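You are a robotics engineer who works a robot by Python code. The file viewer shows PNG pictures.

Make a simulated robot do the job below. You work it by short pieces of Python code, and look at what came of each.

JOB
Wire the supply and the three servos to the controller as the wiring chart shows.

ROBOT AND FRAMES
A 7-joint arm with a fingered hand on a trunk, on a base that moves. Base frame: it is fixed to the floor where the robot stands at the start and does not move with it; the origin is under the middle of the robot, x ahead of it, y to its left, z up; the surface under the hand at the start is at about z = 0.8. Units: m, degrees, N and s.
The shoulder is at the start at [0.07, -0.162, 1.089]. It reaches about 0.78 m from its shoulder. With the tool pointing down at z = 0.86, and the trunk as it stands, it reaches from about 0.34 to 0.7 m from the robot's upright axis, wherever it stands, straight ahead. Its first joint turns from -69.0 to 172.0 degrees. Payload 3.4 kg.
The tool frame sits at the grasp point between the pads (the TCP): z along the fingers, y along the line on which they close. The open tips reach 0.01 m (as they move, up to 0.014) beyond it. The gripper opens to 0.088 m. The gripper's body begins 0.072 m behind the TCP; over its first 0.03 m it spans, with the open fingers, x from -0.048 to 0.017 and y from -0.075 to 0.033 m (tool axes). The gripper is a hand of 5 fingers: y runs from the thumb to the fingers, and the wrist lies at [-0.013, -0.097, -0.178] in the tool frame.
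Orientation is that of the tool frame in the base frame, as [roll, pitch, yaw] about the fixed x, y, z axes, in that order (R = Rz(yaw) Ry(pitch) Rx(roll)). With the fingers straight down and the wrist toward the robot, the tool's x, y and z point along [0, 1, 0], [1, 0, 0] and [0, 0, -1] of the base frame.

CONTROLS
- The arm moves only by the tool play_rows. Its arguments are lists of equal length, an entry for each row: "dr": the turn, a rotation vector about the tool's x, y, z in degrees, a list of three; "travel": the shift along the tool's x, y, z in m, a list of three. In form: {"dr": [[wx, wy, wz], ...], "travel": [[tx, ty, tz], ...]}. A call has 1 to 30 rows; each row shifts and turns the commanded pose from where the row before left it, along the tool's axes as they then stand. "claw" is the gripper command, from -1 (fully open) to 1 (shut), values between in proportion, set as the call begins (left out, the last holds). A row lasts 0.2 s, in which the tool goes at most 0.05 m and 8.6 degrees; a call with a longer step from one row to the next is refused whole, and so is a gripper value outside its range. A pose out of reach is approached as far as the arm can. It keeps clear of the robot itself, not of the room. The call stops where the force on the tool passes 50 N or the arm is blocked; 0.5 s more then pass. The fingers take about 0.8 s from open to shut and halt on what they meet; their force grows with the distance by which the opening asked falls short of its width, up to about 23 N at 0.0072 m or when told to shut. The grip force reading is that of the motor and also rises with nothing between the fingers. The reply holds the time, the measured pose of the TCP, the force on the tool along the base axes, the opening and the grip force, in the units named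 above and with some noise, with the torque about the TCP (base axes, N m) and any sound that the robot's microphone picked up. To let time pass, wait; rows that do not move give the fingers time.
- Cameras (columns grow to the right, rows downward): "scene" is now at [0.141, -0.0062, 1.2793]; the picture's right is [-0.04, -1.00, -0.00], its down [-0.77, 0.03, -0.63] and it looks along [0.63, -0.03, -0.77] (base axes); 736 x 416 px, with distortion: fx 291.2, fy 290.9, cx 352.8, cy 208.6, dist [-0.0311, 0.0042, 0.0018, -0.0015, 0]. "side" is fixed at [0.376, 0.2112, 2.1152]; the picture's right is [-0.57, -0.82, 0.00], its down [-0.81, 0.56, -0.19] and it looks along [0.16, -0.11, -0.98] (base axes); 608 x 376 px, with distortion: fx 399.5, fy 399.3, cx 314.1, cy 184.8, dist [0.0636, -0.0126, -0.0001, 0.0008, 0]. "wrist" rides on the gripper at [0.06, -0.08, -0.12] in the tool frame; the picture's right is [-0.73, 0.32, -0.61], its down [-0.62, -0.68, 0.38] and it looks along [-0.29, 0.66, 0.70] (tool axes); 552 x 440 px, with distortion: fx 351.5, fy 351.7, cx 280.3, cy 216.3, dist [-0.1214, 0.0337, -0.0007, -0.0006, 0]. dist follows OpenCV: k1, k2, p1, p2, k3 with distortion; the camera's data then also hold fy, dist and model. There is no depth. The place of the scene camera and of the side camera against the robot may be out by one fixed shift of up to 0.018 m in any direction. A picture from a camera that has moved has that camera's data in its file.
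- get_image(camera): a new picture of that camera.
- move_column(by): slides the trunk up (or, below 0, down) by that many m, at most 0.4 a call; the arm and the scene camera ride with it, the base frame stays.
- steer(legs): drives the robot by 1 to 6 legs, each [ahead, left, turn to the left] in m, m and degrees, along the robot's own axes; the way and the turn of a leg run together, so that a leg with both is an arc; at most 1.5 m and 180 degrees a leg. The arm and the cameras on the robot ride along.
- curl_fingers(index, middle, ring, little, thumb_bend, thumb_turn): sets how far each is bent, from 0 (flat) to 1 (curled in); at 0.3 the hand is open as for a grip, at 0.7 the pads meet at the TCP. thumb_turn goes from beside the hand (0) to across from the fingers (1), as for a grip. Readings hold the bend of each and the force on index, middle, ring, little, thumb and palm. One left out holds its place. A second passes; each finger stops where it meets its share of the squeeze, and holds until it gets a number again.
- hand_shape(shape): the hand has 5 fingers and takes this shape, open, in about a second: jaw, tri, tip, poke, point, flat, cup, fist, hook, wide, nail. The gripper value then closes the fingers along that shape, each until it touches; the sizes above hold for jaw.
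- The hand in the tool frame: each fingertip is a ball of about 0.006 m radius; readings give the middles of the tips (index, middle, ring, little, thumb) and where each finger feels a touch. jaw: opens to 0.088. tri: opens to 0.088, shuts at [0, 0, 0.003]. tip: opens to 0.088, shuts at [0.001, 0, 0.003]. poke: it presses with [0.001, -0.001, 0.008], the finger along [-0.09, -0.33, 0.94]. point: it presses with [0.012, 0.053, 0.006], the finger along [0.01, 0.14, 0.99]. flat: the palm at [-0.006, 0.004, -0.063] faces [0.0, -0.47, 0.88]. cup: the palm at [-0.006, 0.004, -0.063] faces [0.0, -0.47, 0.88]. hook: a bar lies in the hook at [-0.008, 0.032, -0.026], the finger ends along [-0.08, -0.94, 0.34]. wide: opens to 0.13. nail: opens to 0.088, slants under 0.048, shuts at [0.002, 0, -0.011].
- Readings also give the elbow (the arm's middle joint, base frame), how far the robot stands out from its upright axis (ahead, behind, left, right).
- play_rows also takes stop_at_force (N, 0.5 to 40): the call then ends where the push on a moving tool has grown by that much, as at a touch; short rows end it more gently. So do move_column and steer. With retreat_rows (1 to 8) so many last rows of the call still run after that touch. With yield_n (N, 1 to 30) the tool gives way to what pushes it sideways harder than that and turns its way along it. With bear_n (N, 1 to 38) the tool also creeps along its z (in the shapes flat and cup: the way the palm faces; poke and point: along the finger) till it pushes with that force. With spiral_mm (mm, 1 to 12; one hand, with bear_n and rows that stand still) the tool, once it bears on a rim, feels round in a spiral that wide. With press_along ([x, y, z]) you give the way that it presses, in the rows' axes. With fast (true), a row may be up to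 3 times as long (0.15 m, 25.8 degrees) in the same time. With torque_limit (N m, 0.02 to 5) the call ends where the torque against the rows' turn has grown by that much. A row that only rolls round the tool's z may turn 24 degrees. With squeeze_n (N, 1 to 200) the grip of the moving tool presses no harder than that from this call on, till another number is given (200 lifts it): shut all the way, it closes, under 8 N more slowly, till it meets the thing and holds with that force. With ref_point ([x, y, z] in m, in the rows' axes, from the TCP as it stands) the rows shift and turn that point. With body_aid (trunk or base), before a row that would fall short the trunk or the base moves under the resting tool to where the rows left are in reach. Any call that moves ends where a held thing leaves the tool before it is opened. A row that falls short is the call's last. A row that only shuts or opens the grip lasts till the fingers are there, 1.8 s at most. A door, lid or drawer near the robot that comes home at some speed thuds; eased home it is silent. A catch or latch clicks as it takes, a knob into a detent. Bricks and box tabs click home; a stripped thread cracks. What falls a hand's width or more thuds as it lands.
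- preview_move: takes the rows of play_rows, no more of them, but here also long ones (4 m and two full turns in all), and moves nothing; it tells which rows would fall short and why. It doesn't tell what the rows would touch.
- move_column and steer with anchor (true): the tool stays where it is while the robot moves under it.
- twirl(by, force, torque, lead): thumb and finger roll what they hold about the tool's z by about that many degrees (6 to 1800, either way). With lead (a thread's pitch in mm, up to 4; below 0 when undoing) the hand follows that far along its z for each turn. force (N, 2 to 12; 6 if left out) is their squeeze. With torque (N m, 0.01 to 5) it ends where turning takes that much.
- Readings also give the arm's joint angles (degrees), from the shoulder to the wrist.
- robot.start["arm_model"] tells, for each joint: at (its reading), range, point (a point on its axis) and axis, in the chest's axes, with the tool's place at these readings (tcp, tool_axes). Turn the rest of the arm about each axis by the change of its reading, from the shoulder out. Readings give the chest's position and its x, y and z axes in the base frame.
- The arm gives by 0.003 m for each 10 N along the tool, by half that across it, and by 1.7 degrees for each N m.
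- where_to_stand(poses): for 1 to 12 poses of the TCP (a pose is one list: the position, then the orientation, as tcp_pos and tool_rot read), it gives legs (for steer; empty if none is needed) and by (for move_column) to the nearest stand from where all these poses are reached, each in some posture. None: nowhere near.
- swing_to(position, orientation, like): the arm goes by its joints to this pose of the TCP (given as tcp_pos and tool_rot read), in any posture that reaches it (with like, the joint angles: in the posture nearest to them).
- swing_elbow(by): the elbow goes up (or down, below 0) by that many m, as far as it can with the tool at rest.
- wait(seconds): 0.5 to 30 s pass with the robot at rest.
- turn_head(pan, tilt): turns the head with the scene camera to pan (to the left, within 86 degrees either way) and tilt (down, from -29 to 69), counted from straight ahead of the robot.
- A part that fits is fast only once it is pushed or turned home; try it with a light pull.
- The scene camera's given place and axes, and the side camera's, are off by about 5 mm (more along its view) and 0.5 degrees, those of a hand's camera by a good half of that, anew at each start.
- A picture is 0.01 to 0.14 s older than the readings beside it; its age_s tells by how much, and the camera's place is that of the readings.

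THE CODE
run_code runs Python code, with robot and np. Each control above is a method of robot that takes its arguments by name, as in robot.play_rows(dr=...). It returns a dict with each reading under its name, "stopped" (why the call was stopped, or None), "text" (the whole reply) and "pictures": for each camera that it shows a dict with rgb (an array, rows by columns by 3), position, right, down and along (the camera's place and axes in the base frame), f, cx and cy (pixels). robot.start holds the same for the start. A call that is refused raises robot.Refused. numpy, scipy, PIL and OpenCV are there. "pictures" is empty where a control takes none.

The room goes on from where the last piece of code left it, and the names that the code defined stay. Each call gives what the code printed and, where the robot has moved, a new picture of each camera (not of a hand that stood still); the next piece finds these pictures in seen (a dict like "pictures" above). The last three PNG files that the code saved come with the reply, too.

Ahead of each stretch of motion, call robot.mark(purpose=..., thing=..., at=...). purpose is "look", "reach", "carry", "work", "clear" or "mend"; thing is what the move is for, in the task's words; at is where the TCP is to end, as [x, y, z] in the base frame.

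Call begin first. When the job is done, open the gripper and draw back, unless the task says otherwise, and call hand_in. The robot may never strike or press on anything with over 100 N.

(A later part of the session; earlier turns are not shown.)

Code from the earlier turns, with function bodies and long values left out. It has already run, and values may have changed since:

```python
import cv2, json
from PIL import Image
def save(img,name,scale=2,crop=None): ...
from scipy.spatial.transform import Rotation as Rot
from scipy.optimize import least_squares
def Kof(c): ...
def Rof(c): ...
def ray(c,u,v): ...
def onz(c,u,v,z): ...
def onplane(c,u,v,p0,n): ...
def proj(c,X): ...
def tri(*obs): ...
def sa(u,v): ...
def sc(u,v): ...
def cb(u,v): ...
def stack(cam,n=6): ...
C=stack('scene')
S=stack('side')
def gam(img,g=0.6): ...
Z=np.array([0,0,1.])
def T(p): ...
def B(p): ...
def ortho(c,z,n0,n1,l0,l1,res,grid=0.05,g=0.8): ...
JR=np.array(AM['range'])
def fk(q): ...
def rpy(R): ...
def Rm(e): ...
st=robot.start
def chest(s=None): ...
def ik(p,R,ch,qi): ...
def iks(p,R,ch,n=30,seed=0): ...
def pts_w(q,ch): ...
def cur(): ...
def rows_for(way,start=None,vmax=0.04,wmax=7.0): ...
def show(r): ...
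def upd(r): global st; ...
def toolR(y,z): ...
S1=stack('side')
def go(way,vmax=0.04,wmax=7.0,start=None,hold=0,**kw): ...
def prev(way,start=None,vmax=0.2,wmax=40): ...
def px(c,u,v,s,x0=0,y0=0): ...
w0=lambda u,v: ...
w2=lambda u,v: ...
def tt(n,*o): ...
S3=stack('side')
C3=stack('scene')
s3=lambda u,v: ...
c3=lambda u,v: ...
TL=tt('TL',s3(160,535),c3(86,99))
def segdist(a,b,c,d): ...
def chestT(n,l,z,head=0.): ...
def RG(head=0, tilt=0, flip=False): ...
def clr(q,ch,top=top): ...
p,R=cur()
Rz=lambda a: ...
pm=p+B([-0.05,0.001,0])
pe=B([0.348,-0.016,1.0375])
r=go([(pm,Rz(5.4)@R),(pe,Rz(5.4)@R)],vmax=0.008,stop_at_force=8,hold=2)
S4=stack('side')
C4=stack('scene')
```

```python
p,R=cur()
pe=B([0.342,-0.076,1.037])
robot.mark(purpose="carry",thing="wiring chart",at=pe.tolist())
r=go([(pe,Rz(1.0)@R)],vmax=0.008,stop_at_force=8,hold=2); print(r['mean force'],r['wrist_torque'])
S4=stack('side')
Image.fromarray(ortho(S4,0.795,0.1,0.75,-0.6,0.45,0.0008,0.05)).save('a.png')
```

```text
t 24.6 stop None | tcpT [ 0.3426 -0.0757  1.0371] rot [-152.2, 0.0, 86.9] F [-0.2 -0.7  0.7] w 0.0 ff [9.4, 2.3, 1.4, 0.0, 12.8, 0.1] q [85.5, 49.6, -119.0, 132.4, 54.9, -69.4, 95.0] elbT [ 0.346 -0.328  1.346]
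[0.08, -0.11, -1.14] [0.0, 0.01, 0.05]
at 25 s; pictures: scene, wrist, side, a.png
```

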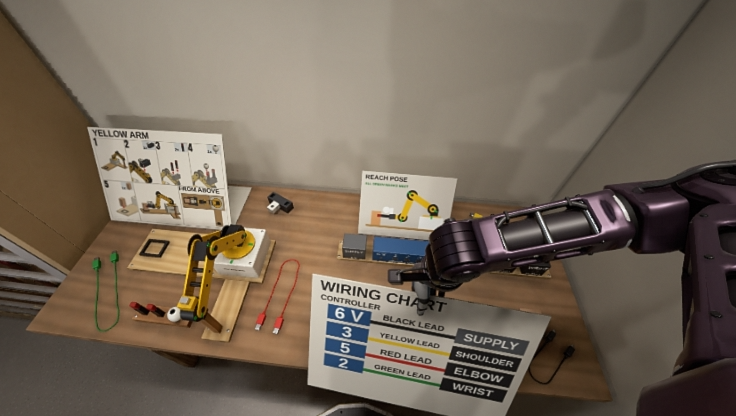

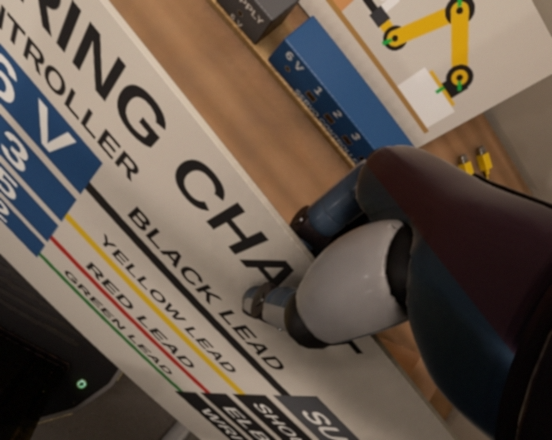

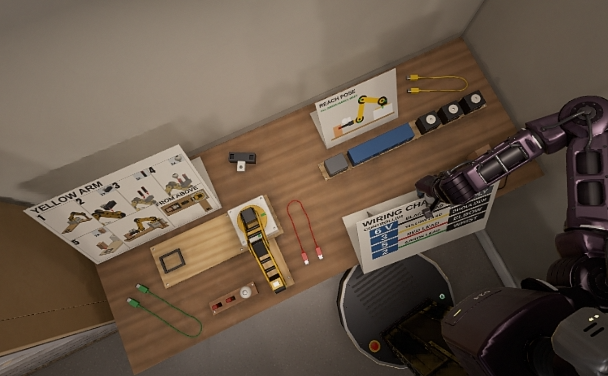

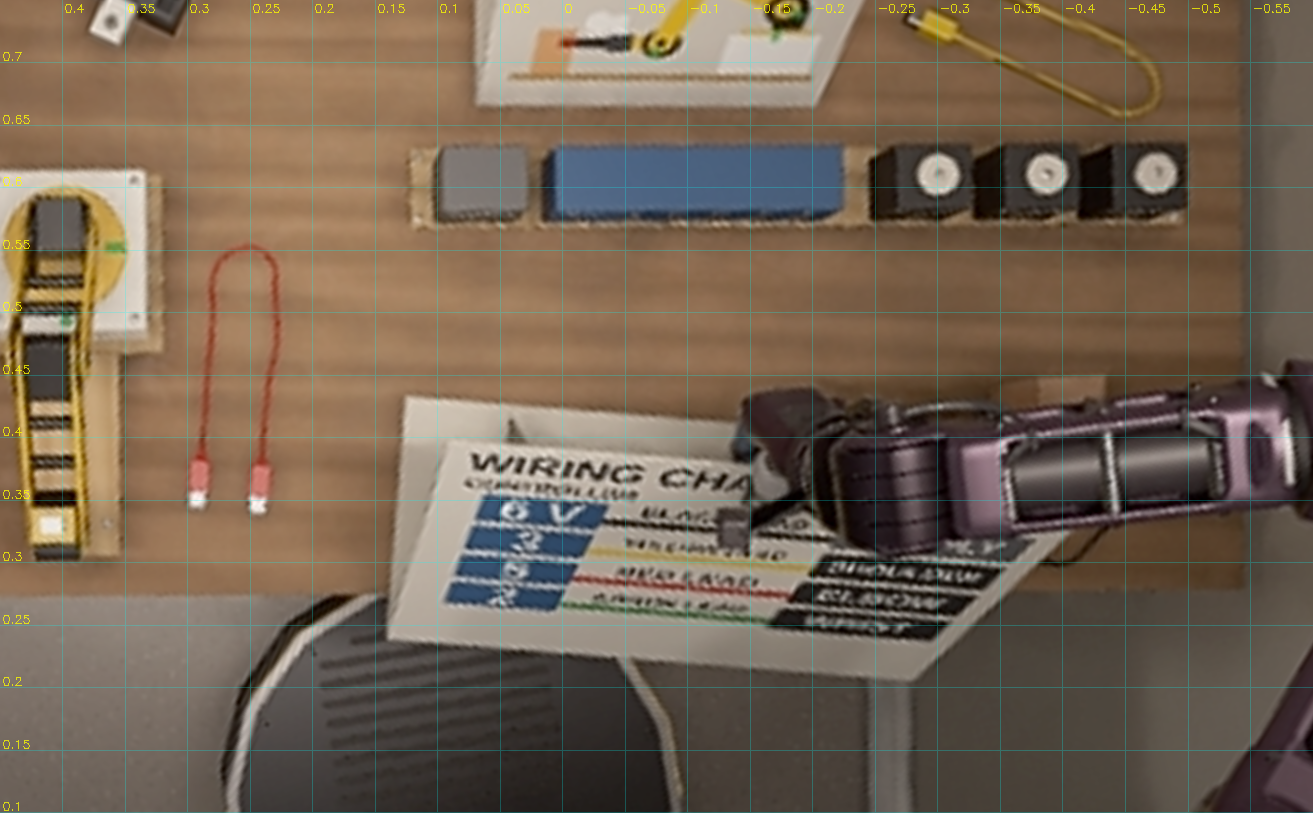

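```python
p,R=cur()
pe=p-0.07*R[:,2]
robot.mark(purpose="clear",thing="wiring chart",at=pe.tolist())
r=upd(robot.play_rows(dr=[[0,0,0]],travel=[[0,0,0]],claw=-0.2))
c=robot.get_image(camera='side')['pictures']['side']
Image.fromarray(ortho(c,0.795,0.1,0.75,-0.6,0.45,0.0008,0.05)).save('a.png')
a_=gam(S['rgb'],0.6)[230:376,380:608];b_=gam(S1['rgb'],0.6)[230:376,380:608]
save(np.vstack([a_,b_]),'b.png',4)
```

```text
t 26.1 stop None | tcpT [ 0.3421 -0.0758  1.037 ] rot [-152.1, 0.0, 86.9] F [ 0.9  0.3 -0.8] w 0.0537 ff [0.1, 0.0, 0.0, 0.0, 0.0, 0.0] q [85.5, 49.6, -119.0, 132.4, 54.9, -69.4, 95.0] elbT [ 0.346 -0.328  1.346]
at 26 s; pictures: scene, wrist, side, a.png, b.png
```

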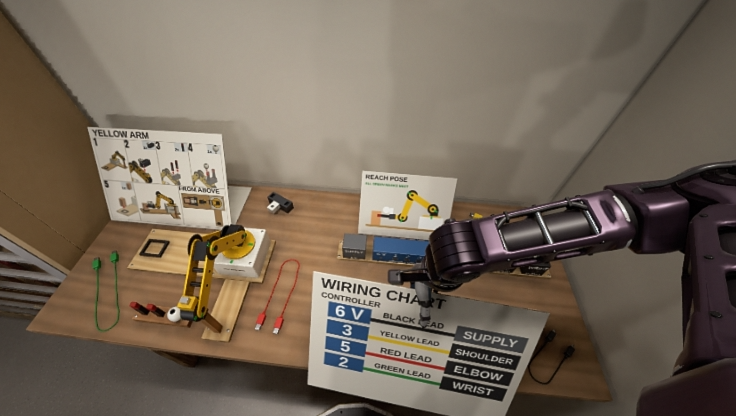

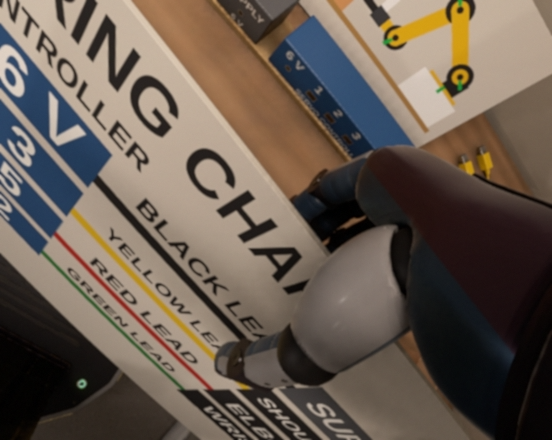

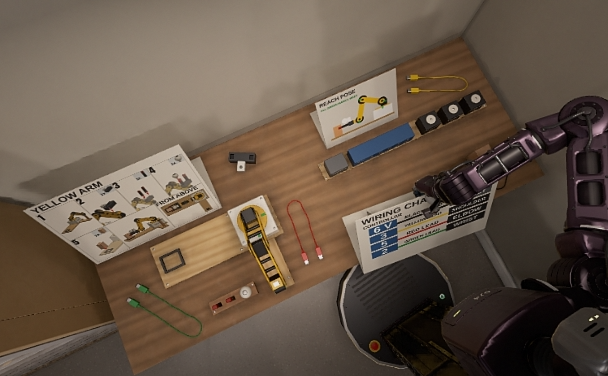

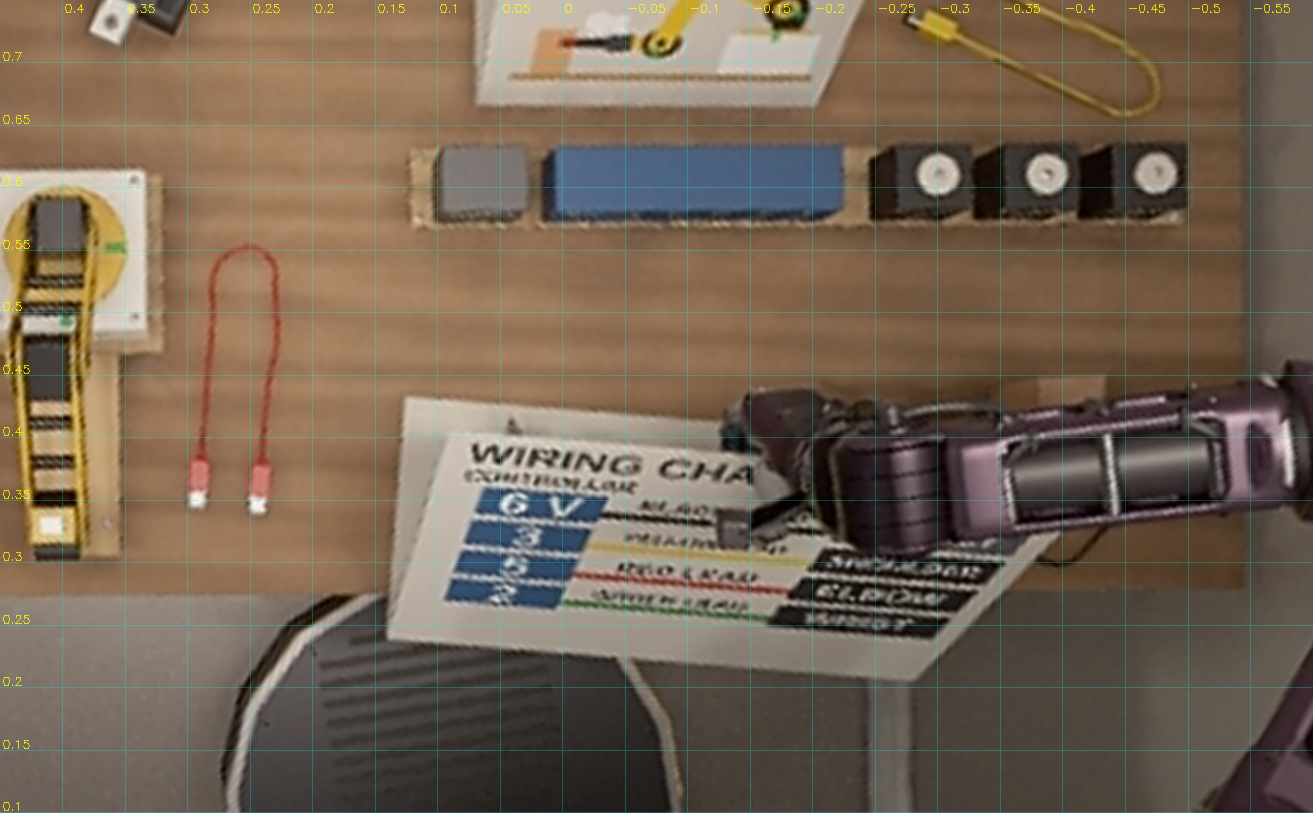

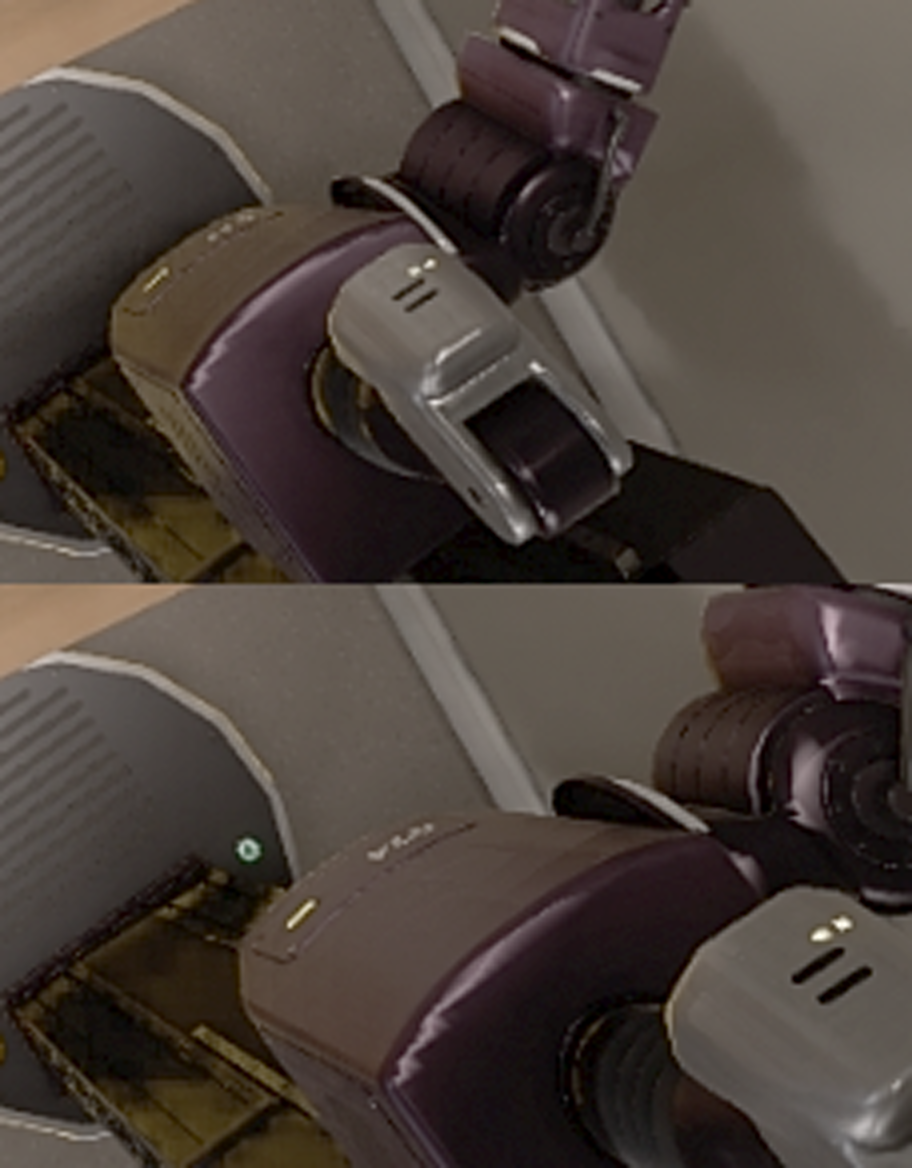

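```python
Sb=dict(S);Sb['position']=S['position']-np.array([0,0,0.279])
print('LED',tri(px(S,155,280,4,380,230),px(Sb,300,329,4,380,230)))
print('chest low',tri(px(S,113,345,4,380,230),px(Sb,243,400,4,380,230)))
Image.fromarray(ortho(S1,0.80,0.25,0.5,-0.56,-0.3,0.0003,0.02,0.6)).save('a.png')
Image.fromarray(ortho(C,0.80,0.25,0.5,-0.56,-0.3,0.0003,0.02,0.6)).save('b.png')
# chart in the arm's frame (side picture less the camera's 16 mm shift)
def chart_pts(fl,fr):
    fl=np.array(fl,float);fr=np.array(fr,float);u=(fr-fl)/np.linalg.norm(fr-fl);nn=np.array([-u[1],u[0],0])
    a,b=np.meshgrid(np.linspace(0,1,44),np.linspace(0,1,32))
    pts=fl+a.reshape(-1,1)*(fr-fl)+b.reshape(-1,1)*(nn*0.151+[0,0,0.268])
    s=np.linspace(0,1,15)[:,None];st_=[]
    for f in (0.2,0.8):
        o=fl+f*(fr-fl);st_.append(o+nn*0.18+s*(nn*(0.11-0.18)+[0,0,0.195]))
    return B(np.vstack([pts]+st_))
CH=chart_pts([0.224,0.139,0.795],[0.19,-0.283,0.795])
def body(q,ch):
    tp,tR,p=fk(q);p=p@ch[1].T+ch[0];tp=ch[1]@tp+ch[0];tR=ch[1]@tR
    t=lambda v:tp+tR@np.array(v)
    return dict(up=(p[1],p[3],0.06),fore=(p[3],p[4],0.055),fore2=(p[4],p[5],0.045),hand=(p[5],t([-0.013,-0.01,-0.075]),0.042),cam=(t([0.06,-0.08,-0.12]),t([0.02,-0.08,-0.15]),0.025))
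def clear(q,ch,obs=None):
    obs=CH if obs is None else obs;o={};wall=9
    for k,(a,b,r_) in body(q,ch).items():
        v=b-a;t=np.clip((obs-a)@v/(v@v),0,1)[:,None];o[k]=round(float(np.linalg.norm(obs-a-t*v,axis=1).min()-r_),3)
        wall=min(wall,min(T(a)[1],T(b)[1])-r_+0.56)
    k=min(o,key=o.get);return (k,o[k],'wall',round(float(wall),3))
def table(base,poses,n=14):
    ch=chestT(*base[:3],head=base[3] if len(base)>3 else -9.6)
    for nm,p,R in poses:
        qs=[q for q in iks(B(p),R,ch,n) if q[2]<0]
        qs.sort(key=lambda q:pts_w(q,ch)[3][2]);print(base,nm)
        for q in qs[::max(1,len(qs)//4)]: print('    ',q.round(0),T(pts_w(q,ch)[3]).round(2),clear(q,ch))
table((0.12,0,1.36),[('pick',[0.36,-0.48,0.805],RG(-30,0,True)),('6v',[0.52,0,0.83],RG(0,0,True)),('sup',[0.52,0.07,0.83],RG(0,0,True))],20)
```

```text
LED (array([0.141 , 0.0351, 0.9991]), [0.0005, 0.0005])
chest low (array([0.1169, 0.0758, 0.9588]), [0.0041, 0.0041])
(0.12, 0, 1.36) pick
     [ -8.  46. -20.  75.  17. -81. 134.] [ 0.19 -0.38  1.14] ('fore2', 0.054, 'wall', 0.053)
     [   9.   59.  -57.   75. -144.   73.  -29.] [ 0.23 -0.41  1.19] ('fore2', 0.066, 'wall', 0.053)
     [  53.   57. -131.   75.   58.  -52.  172.] [ 0.33 -0.41  1.24] ('fore2', 0.07, 'wall', 0.053)
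(0.12, 0, 1.36) 6v
     [  60.  -12. -133.   51. -102.   81.  -10.] [ 0.44 -0.07  1.19] ('fore2', 0.08, 'wall', 0.34)
     [  60.  -12. -133.   51. -102.   81.  -10.] [ 0.44 -0.07  1.19] ('fore2', 0.08, 'wall', 0.34)
     [  60.  -12. -133.   51.   78.  -81.  170.] [ 0.44 -0.07  1.19] ('fore2', 0.08, 'wall', 0.34)
     [  60.  -12. -133.   51.   78.  -81.  170.] [ 0.44 -0.07  1.19] ('fore2', 0.08, 'wall', 0.34)
     [  64.  -17. -146.   51.  -89.   74.   -9.] [ 0.44 -0.06  1.21] ('fore2', 0.082, 'wall', 0.34)
(0.12, 0, 1.36) sup
at 26 s; pictures: a.png, b.png
```

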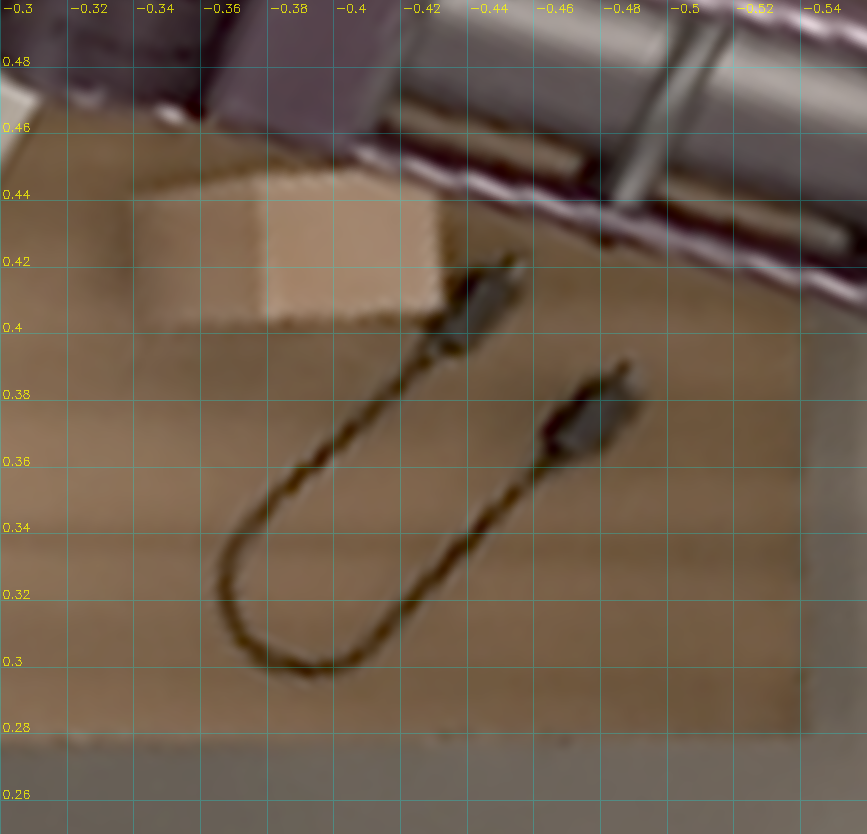

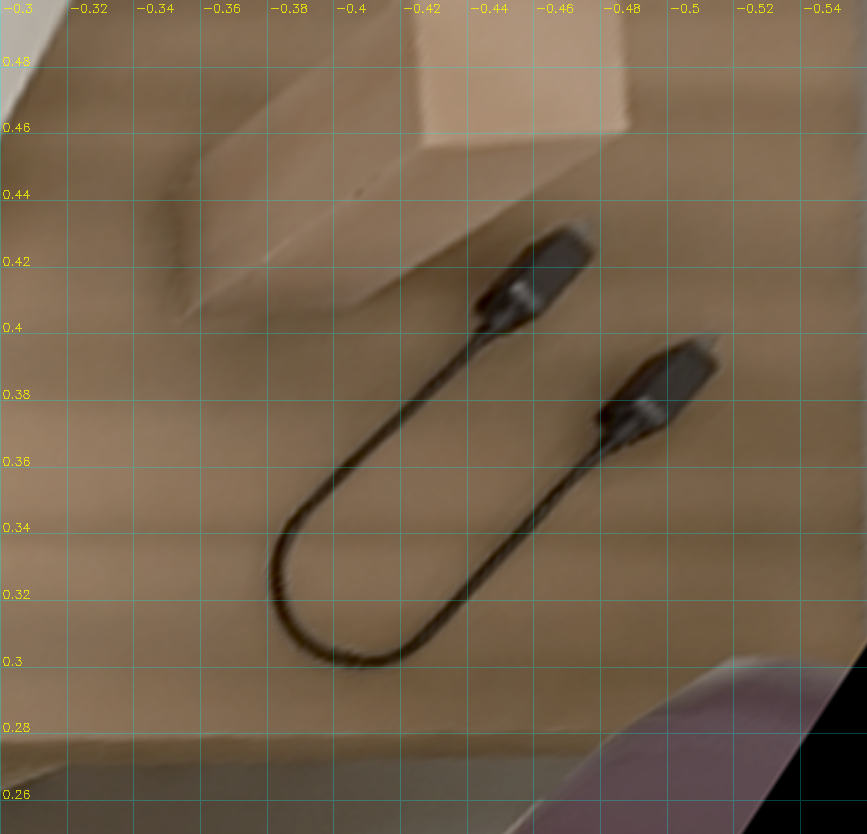

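```python
def body(q,ch):
    tp,tR,p=fk(q);p=p@ch[1].T+ch[0];tp=ch[1]@tp+ch[0];tR=ch[1]@tR
    t=lambda v:tp+tR@np.array(v)
    return dict(up=(p[1],p[3],0.06),fore=(p[3],p[4],0.055),fore2=(p[4],p[5],0.045),hand=(p[5],t([-0.013,-0.01,-0.075]),0.042),cam=(t([0.06,-0.08,-0.12]),t([0.02,-0.08,-0.15]),0.025),
      fing=(t([-0.013,0.03,-0.06]),t([-0.01,0.025,-0.015]),0.028),thumb=(t([0,-0.035,-0.06]),t([0,-0.025,-0.005]),0.015))
def sols(base,p,R,n=16,cond=lambda q:q[2]<0 and q[5]>0):
    ch=chestT(*base[:3],head=base[3] if len(base)>3 else -9.6)
    qs=[q for q in iks(B(p),R,ch,n*2) if cond(q)];qs.sort(key=lambda q:pts_w(q,ch)[3][2]);return ch,qs
def table(base,poses,n=10):
    for nm,p,R in poses:
        ch,qs=sols(base,p,R,n);print(base,nm)
        for q in qs[::max(1,len(qs)//3)]: print('    ',q.round(0),T(pts_w(q,ch)[3]).round(2),clear(q,ch))
table((0.13,-0.03,1.37),[('pre',[0.36,-0.473,0.93],RG(-45,0,True)),('pick',[0.36,-0.473,0.805],RG(-45,0,True))])
table((0.13,0.17,1.37),[('6v',[0.52,0,0.83],RG(0,0,True)),('sup',[0.52,0.07,0.83],RG(0,0,True)),('3',[0.52,-0.11,0.83],RG(0,0,True)),('sh',[0.52,-0.275,0.835],RG(0,0,True))])
table((0.13,0.04,1.37),[('3',[0.52,-0.11,0.83],RG(0,0,True)),('sh',[0.52,-0.275,0.835],RG(0,0,True)),('wr',[0.52,-0.445,0.835],RG(0,0,True))])
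```

```text
(0.13, -0.03, 1.37) pre
(0.13, -0.03, 1.37) pick
(0.13, 0.17, 1.37) 6v
     [  59.   19. -124.   77. -125.   81.   -8.] [ 0.45 -0.07  1.2 ] ('fore2', 0.083, 'wall', 0.432)
     [  59.   19. -124.   77. -125.   81.   -8.] [ 0.45 -0.07  1.2 ] ('fore2', 0.083, 'wall', 0.432)
     [  61.   18. -128.   77. -122.   79.   -6.] [ 0.45 -0.06  1.21] ('fore2', 0.085, 'wall', 0.438)
(0.13, 0.17, 1.37) sup
     [  60.    7. -128.   70. -116.   81.   -5.] [ 0.46 -0.    1.2 ] ('fore2', 0.082, 'wall', 0.497)
     [  60.    7. -128.   70. -116.   81.   -5.] [ 0.46 -0.    1.2 ] ('fore2', 0.082, 'wall', 0.497)
     [  64.    4. -136.   70. -110.   76.   -3.] [0.47 0.01 1.21] ('fore2', 0.084, 'wall', 0.51)
(0.13, 0.17, 1.37) 3
     [  49.   38. -105.   79. -141.   81.  -23.] [ 0.39 -0.16  1.19] ('fore', 0.052, 'wall', 0.343)
     [  50.   38. -106.   79. -140.   81.  -22.] [ 0.39 -0.16  1.2 ] ('fore', 0.053, 'wall', 0.343)
     [  55.   36. -115.   79. -136.   77.  -18.] [ 0.41 -0.15  1.21] ('fore', 0.068, 'wall', 0.349)
(0.13, 0.17, 1.37) sh
     [  23.   49.  -56.   67. -159.   71.  -58.] [ 0.3  -0.21  1.17] ('fore', -0.001, 'wall', 0.227)
     [  47.   52. -101.   67. -140.   62.  -41.] [ 0.35 -0.22  1.22] ('fore', 0.052, 'wall', 0.227)
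     [  49.   51. -106.   67. -138.   60.  -39.] [ 0.36 -0.21  1.23] ('fore', 0.058, 'wall', 0.227)
(0.13, 0.04, 1.37) 3
     [  60.   16. -125.   75. -122.   81.   -7.] [ 0.45 -0.18  1.2 ] ('fore2', 0.094, 'wall', 0.32)
     [  60.   16. -125.   75. -122.   81.   -7.] [ 0.45 -0.18  1.2 ] ('fore2', 0.094, 'wall', 0.32)
     [  62.   14. -130.   75. -119.   78.   -5.] [ 0.46 -0.17  1.21] ('fore2', 0.096, 'wall', 0.327)
(0.13, 0.04, 1.37) sh
     [  44.   43.  -95.   80. -146.   81.  -30.] [ 0.37 -0.31  1.19] ('fore', 0.047, 'wall', 0.19)
     [  51.   42. -107.   80. -140.   77.  -25.] [ 0.39 -0.31  1.21] ('fore', 0.064, 'wall', 0.194)
     [  53.   41. -111.   80. -139.   76.  -23.] [ 0.39 -0.3   1.21] ('fore', 0.07, 'wall', 0.196)
(0.13, 0.04, 1.37) wr
     [  18.   46.  -40.   59. -164.   67.  -70.] [ 0.29 -0.33  1.16] ('fore', 0.015, 'wall', 0.057)
     [  24.   50.  -56.   59. -156.   64.  -63.] [ 0.3  -0.34  1.18] ('fore', 0.035, 'wall', 0.057)
     [  47.   52. -102.   59. -137.   55.  -46.] [ 0.35 -0.35  1.22] ('fore', 0.077, 'wall', 0.057)
     [  48.   52. -105.   59. -136.   54.  -45.] [ 0.35 -0.35  1.22] ('fore', 0.08, 'wall', 0.057)
at 26 s; pictures: none, as the robot has not moved
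```

```python
def best(base,p,R,qi=None,w6=1.0):
    ch=chestT(*base[:3],head=base[3] if len(base)>3 else -9.6)
    cp,cR=ch;pl=cR.T@(B(p)-cp);Rl=cR.T@R
    qi=np.array([55,35,-120,70,-125,60,-15.]) if qi is None else np.array(qi,float)
    def f(q):
        a,b,_=fk(q);return np.r_[(a-pl)*1000,Rot.from_matrix(b@Rl.T).as_rotvec()*200,q[5]*3e-3*w6,(q[2]+115)*2e-3]
    r=least_squares(f,qi,bounds=(JR[:,0]-[0,0,0,0,0,20,0],JR[:,1]+[0,0,0,0,0,20,0]))
    q=r.x;return q,ch,np.linalg.norm(r.fun[:6])
def scan(p,R,ns,ls,zs,hs=(-9.6,)):
    for n_ in ns:
      for l_ in ls:
        for z_ in zs:
          for h_ in hs:
            q,ch,e=best((n_,l_,z_,h_),p,R)
            print((n_,l_,z_,h_),'ERR' if e>1 else '',q.round(0),T(pts_w(q,ch)[3]).round(2),clear(q,ch))
scan([0.36,-0.473,0.805],RG(-45,0,True),(0.05,0.13),(-0.08,0.0,0.05),(1.38,1.44))
```

```text
(0.05, -0.08, 1.38, -9.6)  [  61.   35. -147.   60.  -85.   51.   -7.] [ 0.34 -0.4   1.23] ('fore2', 0.079, 'wall', 0.047)
(0.05, -0.08, 1.44, -9.6)  [  42.   23. -140.   25.  -72.   52.  -27.] [ 0.3  -0.35  1.21] ('fore2', 0.052, 'wall', 0.047)
(0.05, 0.0, 1.38, -9.6)  [  55.   38. -147.   43.  -74.   48.  -27.] [ 0.32 -0.34  1.22] ('fore2', 0.051, 'wall', 0.047)
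(0.05, 0.0, 1.44, -9.6) ERR [  33.   29. -101.   12. -100.   52.  -42.] [ 0.27 -0.28  1.2 ] ('fore2', 0.02, 'wall', 0.053)
(0.05, 0.05, 1.38, -9.6) ERR [  39.   35. -112.   12.  -86.   56.  -52.] [ 0.28 -0.26  1.17] ('fore2', 0.005, 'wall', 0.047)
(0.05, 0.05, 1.44, -9.6) ERR [  32.   33.  -97.   12. -101.   48.  -46.] [ 0.26 -0.25  1.21] ('fore2', 0.006, 'wall', 0.061)
(0.13, -0.08, 1.38, -9.6)  [  60.   43. -147.   78. -104.   49.   11.] [ 0.39 -0.44  1.24] ('fore2', 0.095, 'wall', 0.047)
(0.13, -0.08, 1.44, -9.6)  [  48.   33. -147.   56.  -90.   43.    0.] [ 0.38 -0.39  1.24] ('fore2', 0.084, 'wall', 0.047)
(0.13, 0.0, 1.38, -9.6)  [  57.   48. -147.   65.  -96.   43.   -6.] [ 0.37 -0.38  1.24] ('fore2', 0.078, 'wall', 0.047)
(0.13, 0.0, 1.44, -9.6)  [  40.   36. -142.   36.  -76.   40.  -25.] [ 0.35 -0.33  1.23] ('fore2', 0.057, 'wall', 0.047)
(0.13, 0.05, 1.38, -9.6)  [  53.   48. -147.   53.  -84.   40.  -22.] [ 0.36 -0.33  1.23] ('fore2', 0.06, 'wall', 0.047)
(0.13, 0.05, 1.44, -9.6) ERR [ 26.  35. -95.  12. -99.  47. -47.] [ 0.31 -0.26  1.2 ] ('fore2', 0.016, 'wall', 0.05)
at 26 s; pictures: none, as the robot has not moved
```

```python
for nm,p,R in [('pick',[0.36,-0.473,0.805],RG(-45,0,True)),('pre',[0.37,-0.46,0.98],RG(-45,0,True)),('6v',[0.52,0,0.83],RG(0,0,True)),('sup',[0.52,0.07,0.83],RG(0,0,True)),('6v high',[0.49,0.0,1.1],RG(0,0,True))]:
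    print(nm);scan(p,R,(0.15,),(0.04,0.12),(1.37,1.42),(0,))
```

```text
pick
(0.15, 0.04, 1.37, 0)  [  49.   59. -147.   64.  -91.   33.  -10.] [ 0.4  -0.34  1.24] ('fore2', 0.074, 'wall', 0.047)
(0.15, 0.04, 1.42, 0)  [  33.   49. -138.   42.  -74.   32.  -27.] [ 0.38 -0.31  1.23] ('fore2', 0.059, 'wall', 0.047)
(0.15, 0.12, 1.37, 0)  [  30.   56. -131.   33.  -60.   35.  -51.] [ 0.36 -0.26  1.2 ] ('fore2', 0.033, 'wall', 0.047)
(0.15, 0.12, 1.42, 0) ERR [  16.   45. -120.   12.  -55.   36.  -59.] [ 0.33 -0.22  1.19] ('fore2', 0.006, 'wall', 0.059)
pre
(0.15, 0.04, 1.37, 0)  [  35.   97.  -92.  105. -115.   69.  -12.] [ 0.29 -0.41  1.38] ('hand', 0.096, 'wall', 0.06)
(0.15, 0.04, 1.42, 0)  [  55.   89. -118.   96. -117.   64.  -10.] [ 0.31 -0.41  1.39] ('hand', 0.096, 'wall', 0.06)
(0.15, 0.12, 1.37, 0)  [  35.   97.  -95.   87. -108.   61.  -29.] [ 0.29 -0.33  1.38] ('hand', 0.096, 'wall', 0.06)
(0.15, 0.12, 1.42, 0)  [  54.   88. -120.   78. -107.   54.  -28.] [ 0.32 -0.33  1.39] ('hand', 0.096, 'wall', 0.06)
6v
(0.15, 0.04, 1.37, 0)  [  68.   -1. -147.   74.  -96.   68.    8.] [ 0.51 -0.04  1.23] ('fore2', 0.098, 'wall', 0.394)
(0.15, 0.04, 1.42, 0)  [  58.   -4. -147.   57.  -96.   67.    1.] [ 0.48 -0.03  1.24] ('fore2', 0.093, 'wall', 0.394)
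(0.15, 0.12, 1.37, 0)  [  69.   12. -147.   84. -107.   67.   11.] [ 0.53 -0.03  1.24] ('fore2', 0.099, 'wall', 0.474)
(0.15, 0.12, 1.42, 0)  [  60.    8. -147.   68. -106.   63.    5.] [ 0.5  -0.01  1.25] ('fore2', 0.096, 'wall', 0.474)
sup
(0.15, 0.04, 1.37, 0)  [  65.  -12. -147.   59.  -87.   72.    2.] [0.49 0.02 1.22] ('fore2', 0.09, 'wall', 0.394)
(0.15, 0.04, 1.42, 0)  [  52.  -15. -147.   36.  -89.   71.   -9.] [0.44 0.03 1.22] ('fore2', 0.076, 'wall', 0.394)
(0.15, 0.12, 1.37, 0)  [  68.    0. -147.   75.  -97.   68.    9.] [0.52 0.03 1.23] ('fore2', 0.096, 'wall', 0.474)
(0.15, 0.12, 1.42, 0)  [  58.   -2. -147.   59.  -97.   66.    2.] [0.49 0.04 1.24] ('fore2', 0.09, 'wall', 0.474)
6v high
(0.15, 0.04, 1.37, 0)  [ 123.   -6. -147.  124.  -66.   59.   13.] [ 0.5  -0.01  1.51] ('fing', 0.1, 'wall', 0.394)
(0.15, 0.04, 1.42, 0)  [ 111.   -4. -147.  119.  -75.   63.   20.] [ 0.53 -0.02  1.51] ('fing', 0.1, 'wall', 0.394)
(0.15, 0.12, 1.37, 0)  [ 118.   16. -147.  134.  -85.   71.   19.] [ 0.53 -0.05  1.49] ('fing', 0.1, 'wall', 0.451)
(0.15, 0.12, 1.42, 0)  [ 107.   17. -147.  129.  -93.   73.   23.] [ 0.55 -0.05  1.48] ('fing', 0.1, 'wall', 0.451)
at 26 s; pictures: none, as the robot has not moved
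```

```python
print('legs',T(onz(*cb(335,695),0)),T(onz(*cb(985,780),0)))
p,R=cur()
r=go([(p-0.06*R[:,2],R),(p-0.06*R[:,2]+B([0.03,0,0.05]),R)])
def drive(n_,l_,head=None,**kw):
    x,y,h=st['robot x, y, heading'];d=B([n_,l_,0])-[x,y,0];dh=0 if head is None else head-h
    dl=Rz(h).T@d
    if abs(dh)>0.5:
        a=np.radians(dh);dl=Rz(-dh/2)@dl*(a/2)/np.sin(a/2)
    r=robot.steer(legs=[[float(dl[0]),float(dl[1]),float(dh)]],**kw);upd(r);print('base',T([*r['robot x, y, heading'][:2],0]),r['robot x, y, heading'][2]);return r
robot.mark(purpose="reach",thing="black lead",at=B([0.36,-0.473,0.805]).tolist())
r=drive(0.15,0.05)
def simswing(qa,qb,ch,n=12):
    for s in np.linspace(0,1,n):
        q=qa+(qb-qa)*s;print(round(s,2),T(ch[1]@fk(q)[0]+ch[0]).round(3),clear(q,ch))
ch=chest()
qb,e=ik(B([0.39,-0.44,1.02]),RG(-45,0,True),ch,np.array([50,90,-115,100,-115,65,-10.]));print(qb,e)
simswing(np.array(st['joint angles']),qb,ch)
```

```text
legs [0.3515 0.819  0.    ] [ 0.3637 -0.4877  0.    ]
t 27.4 stop None | tcpT [ 0.3996 -0.073   1.14  ] rot [-152.2, -0.2, 86.8] F [0.2 0.1 0.1] w 0.0538 ff [0.0, 0.0, 0.0, 0.1, 0.0, 0.0] q [101.4, 50.5, -114.0, 126.5, 77.3, -71.8, 80.9] elbT [ 0.347 -0.334  1.416]
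t 29.3 stop None | tcpT [ 0.552  -0.0237  1.1384] rot [-152.1, -0.1, 86.8] F [ 0.3 -0.4  0.5] w 0.0538 ff [0.0, 0.0, 0.0, 0.0, 0.1, 0.0] q [101.3, 50.6, -114.0, 126.5, 77.3, -71.8, 80.9] elbT [ 0.496 -0.282  1.418]
base [0.1523 0.0491 0.    ] 0.1
[  55.8691   99.1472 -104.3723  108.3021 -115.5177   78.1925  -14.6369] 2.8560845011567283e-06
0.0 [ 0.551 -0.021  1.14 ] ('thumb', 0.177, 'wall', 0.22)
0.09 [ 0.605 -0.01   1.132] ('thumb', 0.218, 'wall', 0.201)
0.18 [ 0.647 -0.008  1.136] ('cam', 0.232, 'wall', 0.184)
0.27 [ 0.672 -0.013  1.144] ('cam', 0.215, 'wall', 0.168)
0.36 [ 0.677 -0.023  1.147] ('cam', 0.198, 'wall', 0.152)
0.45 [ 0.663 -0.038  1.139] ('cam', 0.186, 'wall', 0.139)
0.55 [ 0.634 -0.062  1.116] ('cam', 0.18, 'wall', 0.127)
0.64 [ 0.593 -0.099  1.08 ] ('fing', 0.158, 'wall', 0.116)
0.73 [ 0.545 -0.157  1.039] ('fing', 0.106, 'wall', 0.108)
0.82 [ 0.493 -0.237  1.006] ('fing', 0.067, 'wall', 0.101)
0.91 [ 0.44  -0.335  0.996] ('hand', 0.054, 'wall', 0.096)
1.0 [ 0.39 -0.44  1.02] ('hand', 0.098, 'wall', 0.08)
at 29 s; pictures: scene, wrist, side
```

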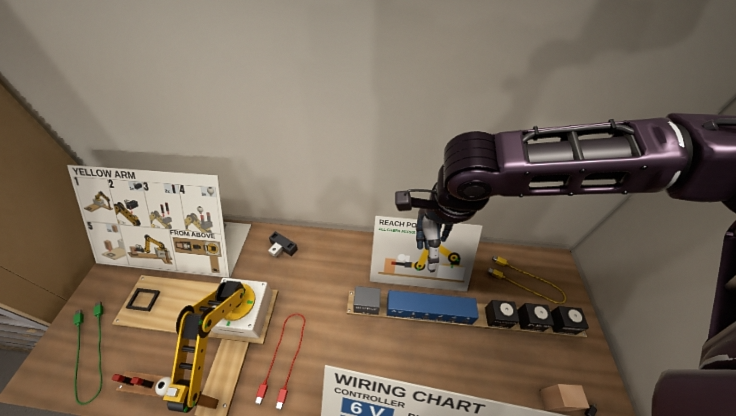

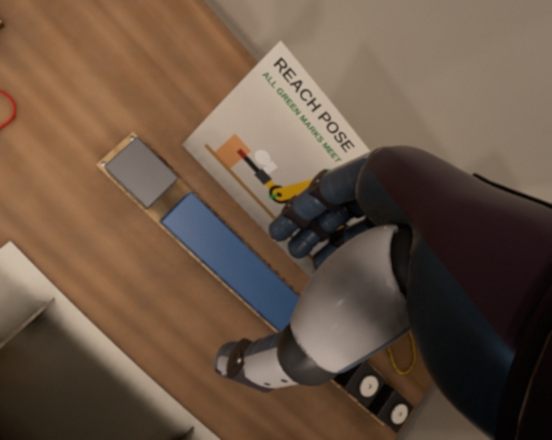

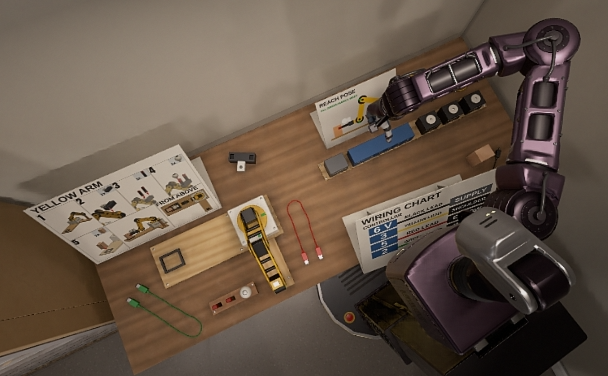

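```python
SN={}
def snap(name,cams=('wrist',),n=6):
    SN[name]={c:stack(c,n) for c in cams};SN[name]['st']={k:v for k,v in st.items() if k!='pictures'};return SN[name]
snap('top',('wrist','scene'))
r=upd(robot.turn_head(pan=-15,tilt=66))
pp=B([0.41,-0.43,1.02]);Rp=RG(-40,0,True)
qb,e=ik(pp,Rp,ch,np.array([60,88,-120,108,-110,70,-5.]));print(qb,e)
simswing(np.array(st['joint angles']),qb,ch,8)
r=upd(robot.swing_to(position=pp.tolist(),orientation=rpy(Rp).tolist(),like=qb.tolist()))
r=upd(robot.hand_shape(shape='tri'));print(r['text'])
s=snap('blk_pre',('wrist','scene'))
save(gam(s['wrist']['rgb'],0.7),'a.png',2.5)
```

```text
t 30.5 stop None | tcpT [ 0.5509 -0.0249  1.1387] rot [-152.1, -0.1, 86.8] F [-0.3  0.1  0.6] w 0.0538 ff [0.1, 0.0, 0.0, 0.0, 0.0, 0.0] q [101.3, 50.6, -114.0, 126.5, 77.2, -71.8, 80.9] elbT [ 0.496 -0.282  1.418]
[  63.1788   97.2292 -109.0545  109.1116 -118.337    81.      -16.6116] 5.104220997399466e-06
0.0 [ 0.551 -0.021  1.14 ] ('thumb', 0.177, 'wall', 0.22)
0.14 [ 0.634 -0.006  1.137] ('cam', 0.24, 'wall', 0.192)
0.29 [ 0.676 -0.009  1.153] ('cam', 0.216, 'wall', 0.167)
0.43 [ 0.669 -0.024  1.153] ('cam', 0.195, 'wall', 0.145)
0.57 [ 0.623 -0.059  1.117] ('cam', 0.19, 'wall', 0.126)
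0.71 [ 0.557 -0.136  1.052] ('fing', 0.116, 'wall', 0.111)
0.86 [ 0.482 -0.268  1.003] ('fing', 0.065, 'wall', 0.101)
1.0 [ 0.41 -0.43  1.02] ('hand', 0.097, 'wall', 0.087)
t 35.1 stop None | tcpT [ 0.4114 -0.429   1.0199] rot [-179.8, -0.2, -49.7] F [ 0.2 -0.1  0.5] w 0.0539 ff [0.0, 0.0, 0.0, 0.0, 0.0, 0.1] q [70.8, 97.1, -116.0, 109.6, -119.2, 82.3, -15.8] elbT [ 0.285 -0.407  1.382]
t 36.0 stop None | tcpT [ 0.4112 -0.429   1.0198] rot [-179.9, -0.4, -49.8] F [0.3 0.1 0.6] w 0.0804 ff [0.0, 0.0, 0.0, 0.1, 0.1, 0.0] q [70.8, 97.1, -116.0, 109.6, -119.2, 82.3, -15.8] elbT [ 0.285 -0.407  1.382]
clock: 36.0
tcp_pos: [0.3335, -0.4918, 1.0198]
tool_rot: [-179.9, -0.4, -49.8]
wrist_force: [0.3, 0.1, 0.6]
wrist_torque: [-0.02, -0.01, 0.0]
width: 0.0804
finger_force: 0.0
shape: tri
bend: [0.31, 0.3, 0.94, 0.92, 0.34, 0.98]
finger forces: [0.0, 0.0, 0.0, 0.1, 0.1, 0.0]
fingertips: [[0.0068, 0.0493, 0.0014], [-0.008, 0.0491, 0.0026], [-0.0208, -0.0059, -0.045], [-0.0312, -0.0068, -0.0465], [-0.0006, -0.0501, 0.0014]]
joint angles: [70.8, 97.1, -116.0, 109.6, -119.2, 82.3, -15.8]
elbow: [0.2126, -0.4492, 1.3823]
trunk travel left (down, up): [-0.876, 0.064]
robot x, y, heading: [0.1584, 0.0229, 0.1]
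stands out: [0.303, 0.261, 0.261, 0.561]
chest position: [0.1574, 0.0181, 1.3893]
chest axes: [[1.0, 0.0013, 0.0003], [-0.0013, 1.0, 0.0026], [-0.0003, -0.0026, 1.0]]
head pan, tilt: [-15.0, 66.0]
at 36 s; pictures: scene, wrist, side, a.png
```

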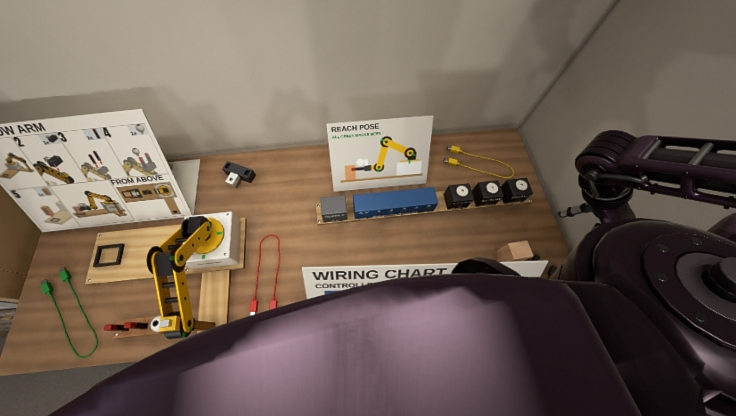

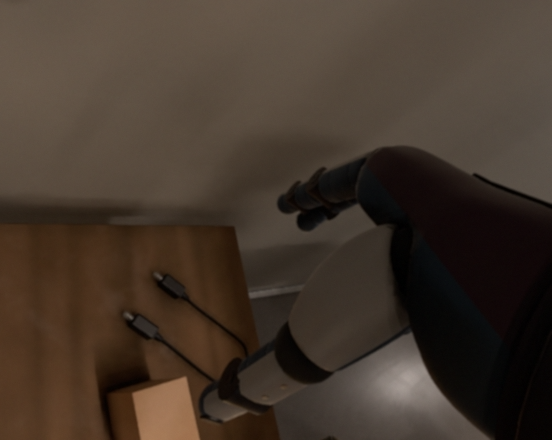

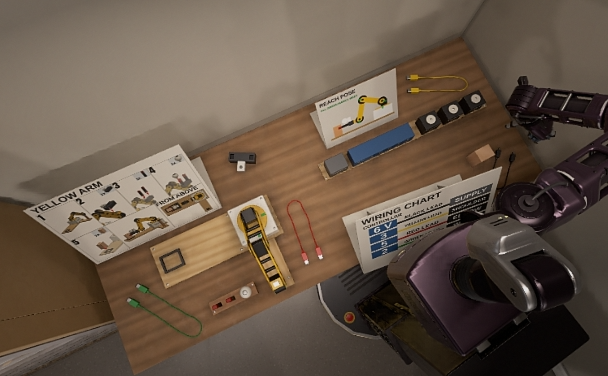

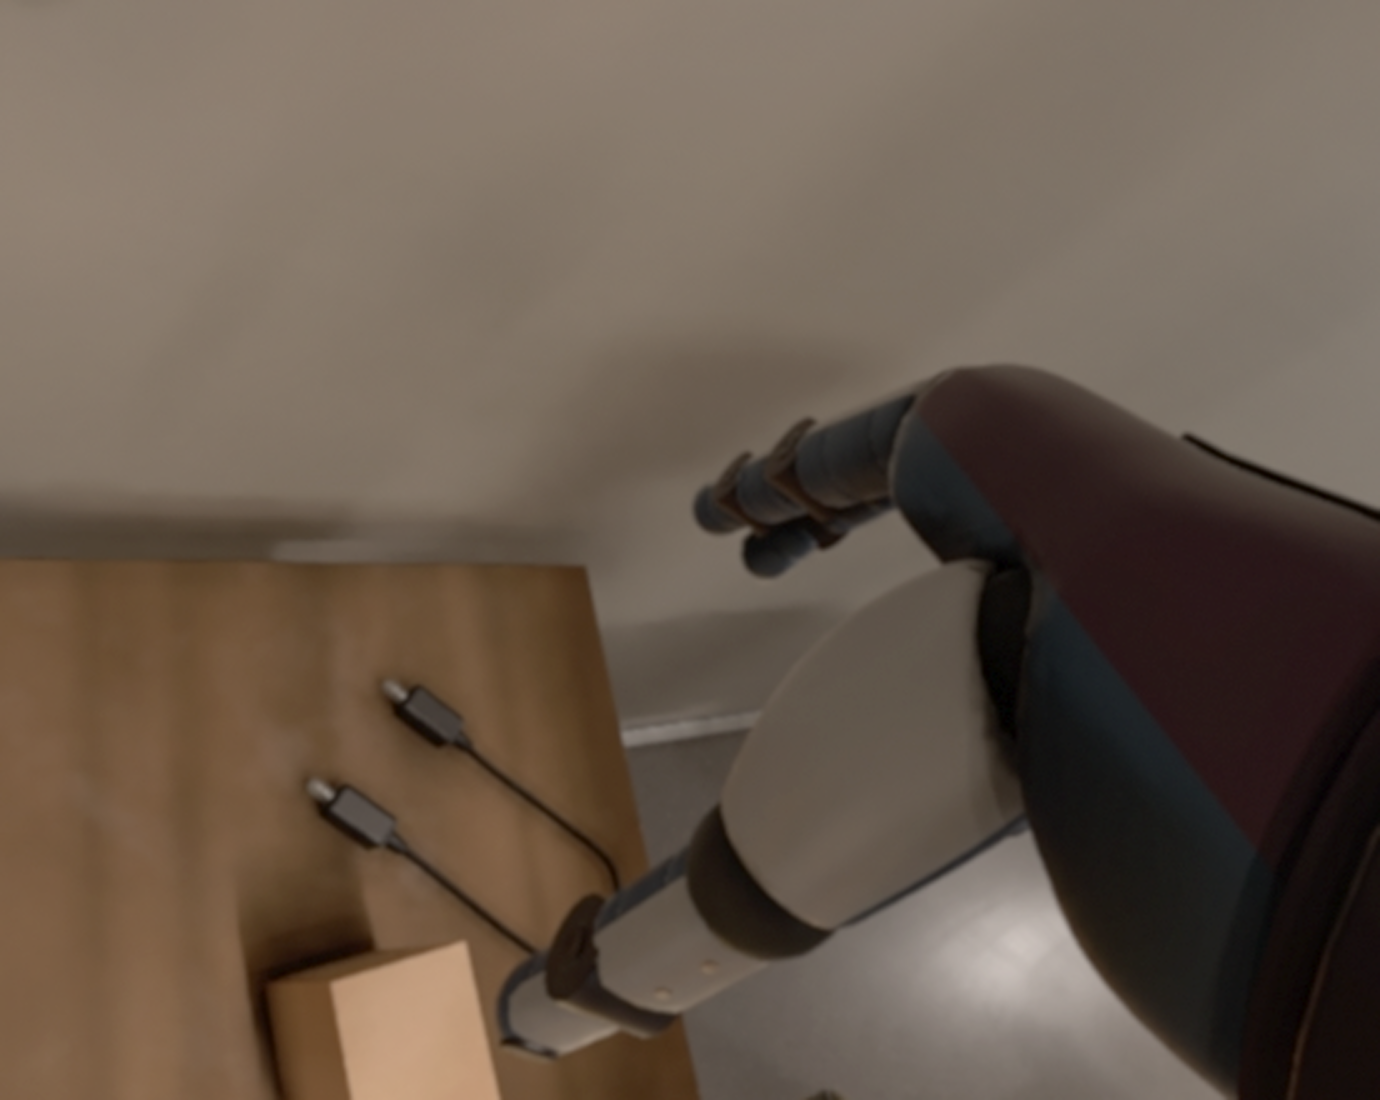

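```python
def view(c,name,crop,s,g=0.65,marks=None):
    x0,y0,x1,y1=crop;im=cv2.resize(gam(c['rgb'],g)[y0:y1,x0:x1],None,fx=s,fy=s,interpolation=cv2.INTER_CUBIC)
    if marks is not None:
        for u,v in np.atleast_2d(marks): cv2.drawMarker(im,(int(round((u-x0+.5)*s-.5)),int(round((v-y0+.5)*s-.5))),(255,0,255),0,8,1)
    Image.fromarray(im).save(name);return lambda u,v:px(c,u,v,s,x0,y0)
Wb=SN['blk_pre']['wrist']
wb=view(Wb,'a.png',(100,250,220,360),10)
Image.fromarray(ortho(Wb,0.802,0.3,0.45,-0.55,-0.38,0.0002,0.01,0.6)).save('b.png')
f=lambda u,v:px(Wb,u,v,2.5)
print('skirting',T(onz(*f(630,745),0)),T(onz(*f(750,728),0)),'table corner',T(onz(*f(586,568),0.795)),T(onz(*f(0,560),0.795)))
print('block',T(onz(*f(466,941),0.865)),T(onz(*f(331,982),0.865)),T(onz(*f(268,988),0.795)))
```

```text
skirting [-0.2915 -0.5685  0.    ] [-0.5476 -0.5697  0.    ] table corner [ 0.2703 -0.5444  0.795 ] [ 0.5106 -0.5421  0.795 ]
block [ 0.3893 -0.3912  0.865 ] [ 0.431  -0.3889  0.865 ] [ 0.433  -0.3874  0.795 ]
at 36 s; pictures: a.png, b.png
```

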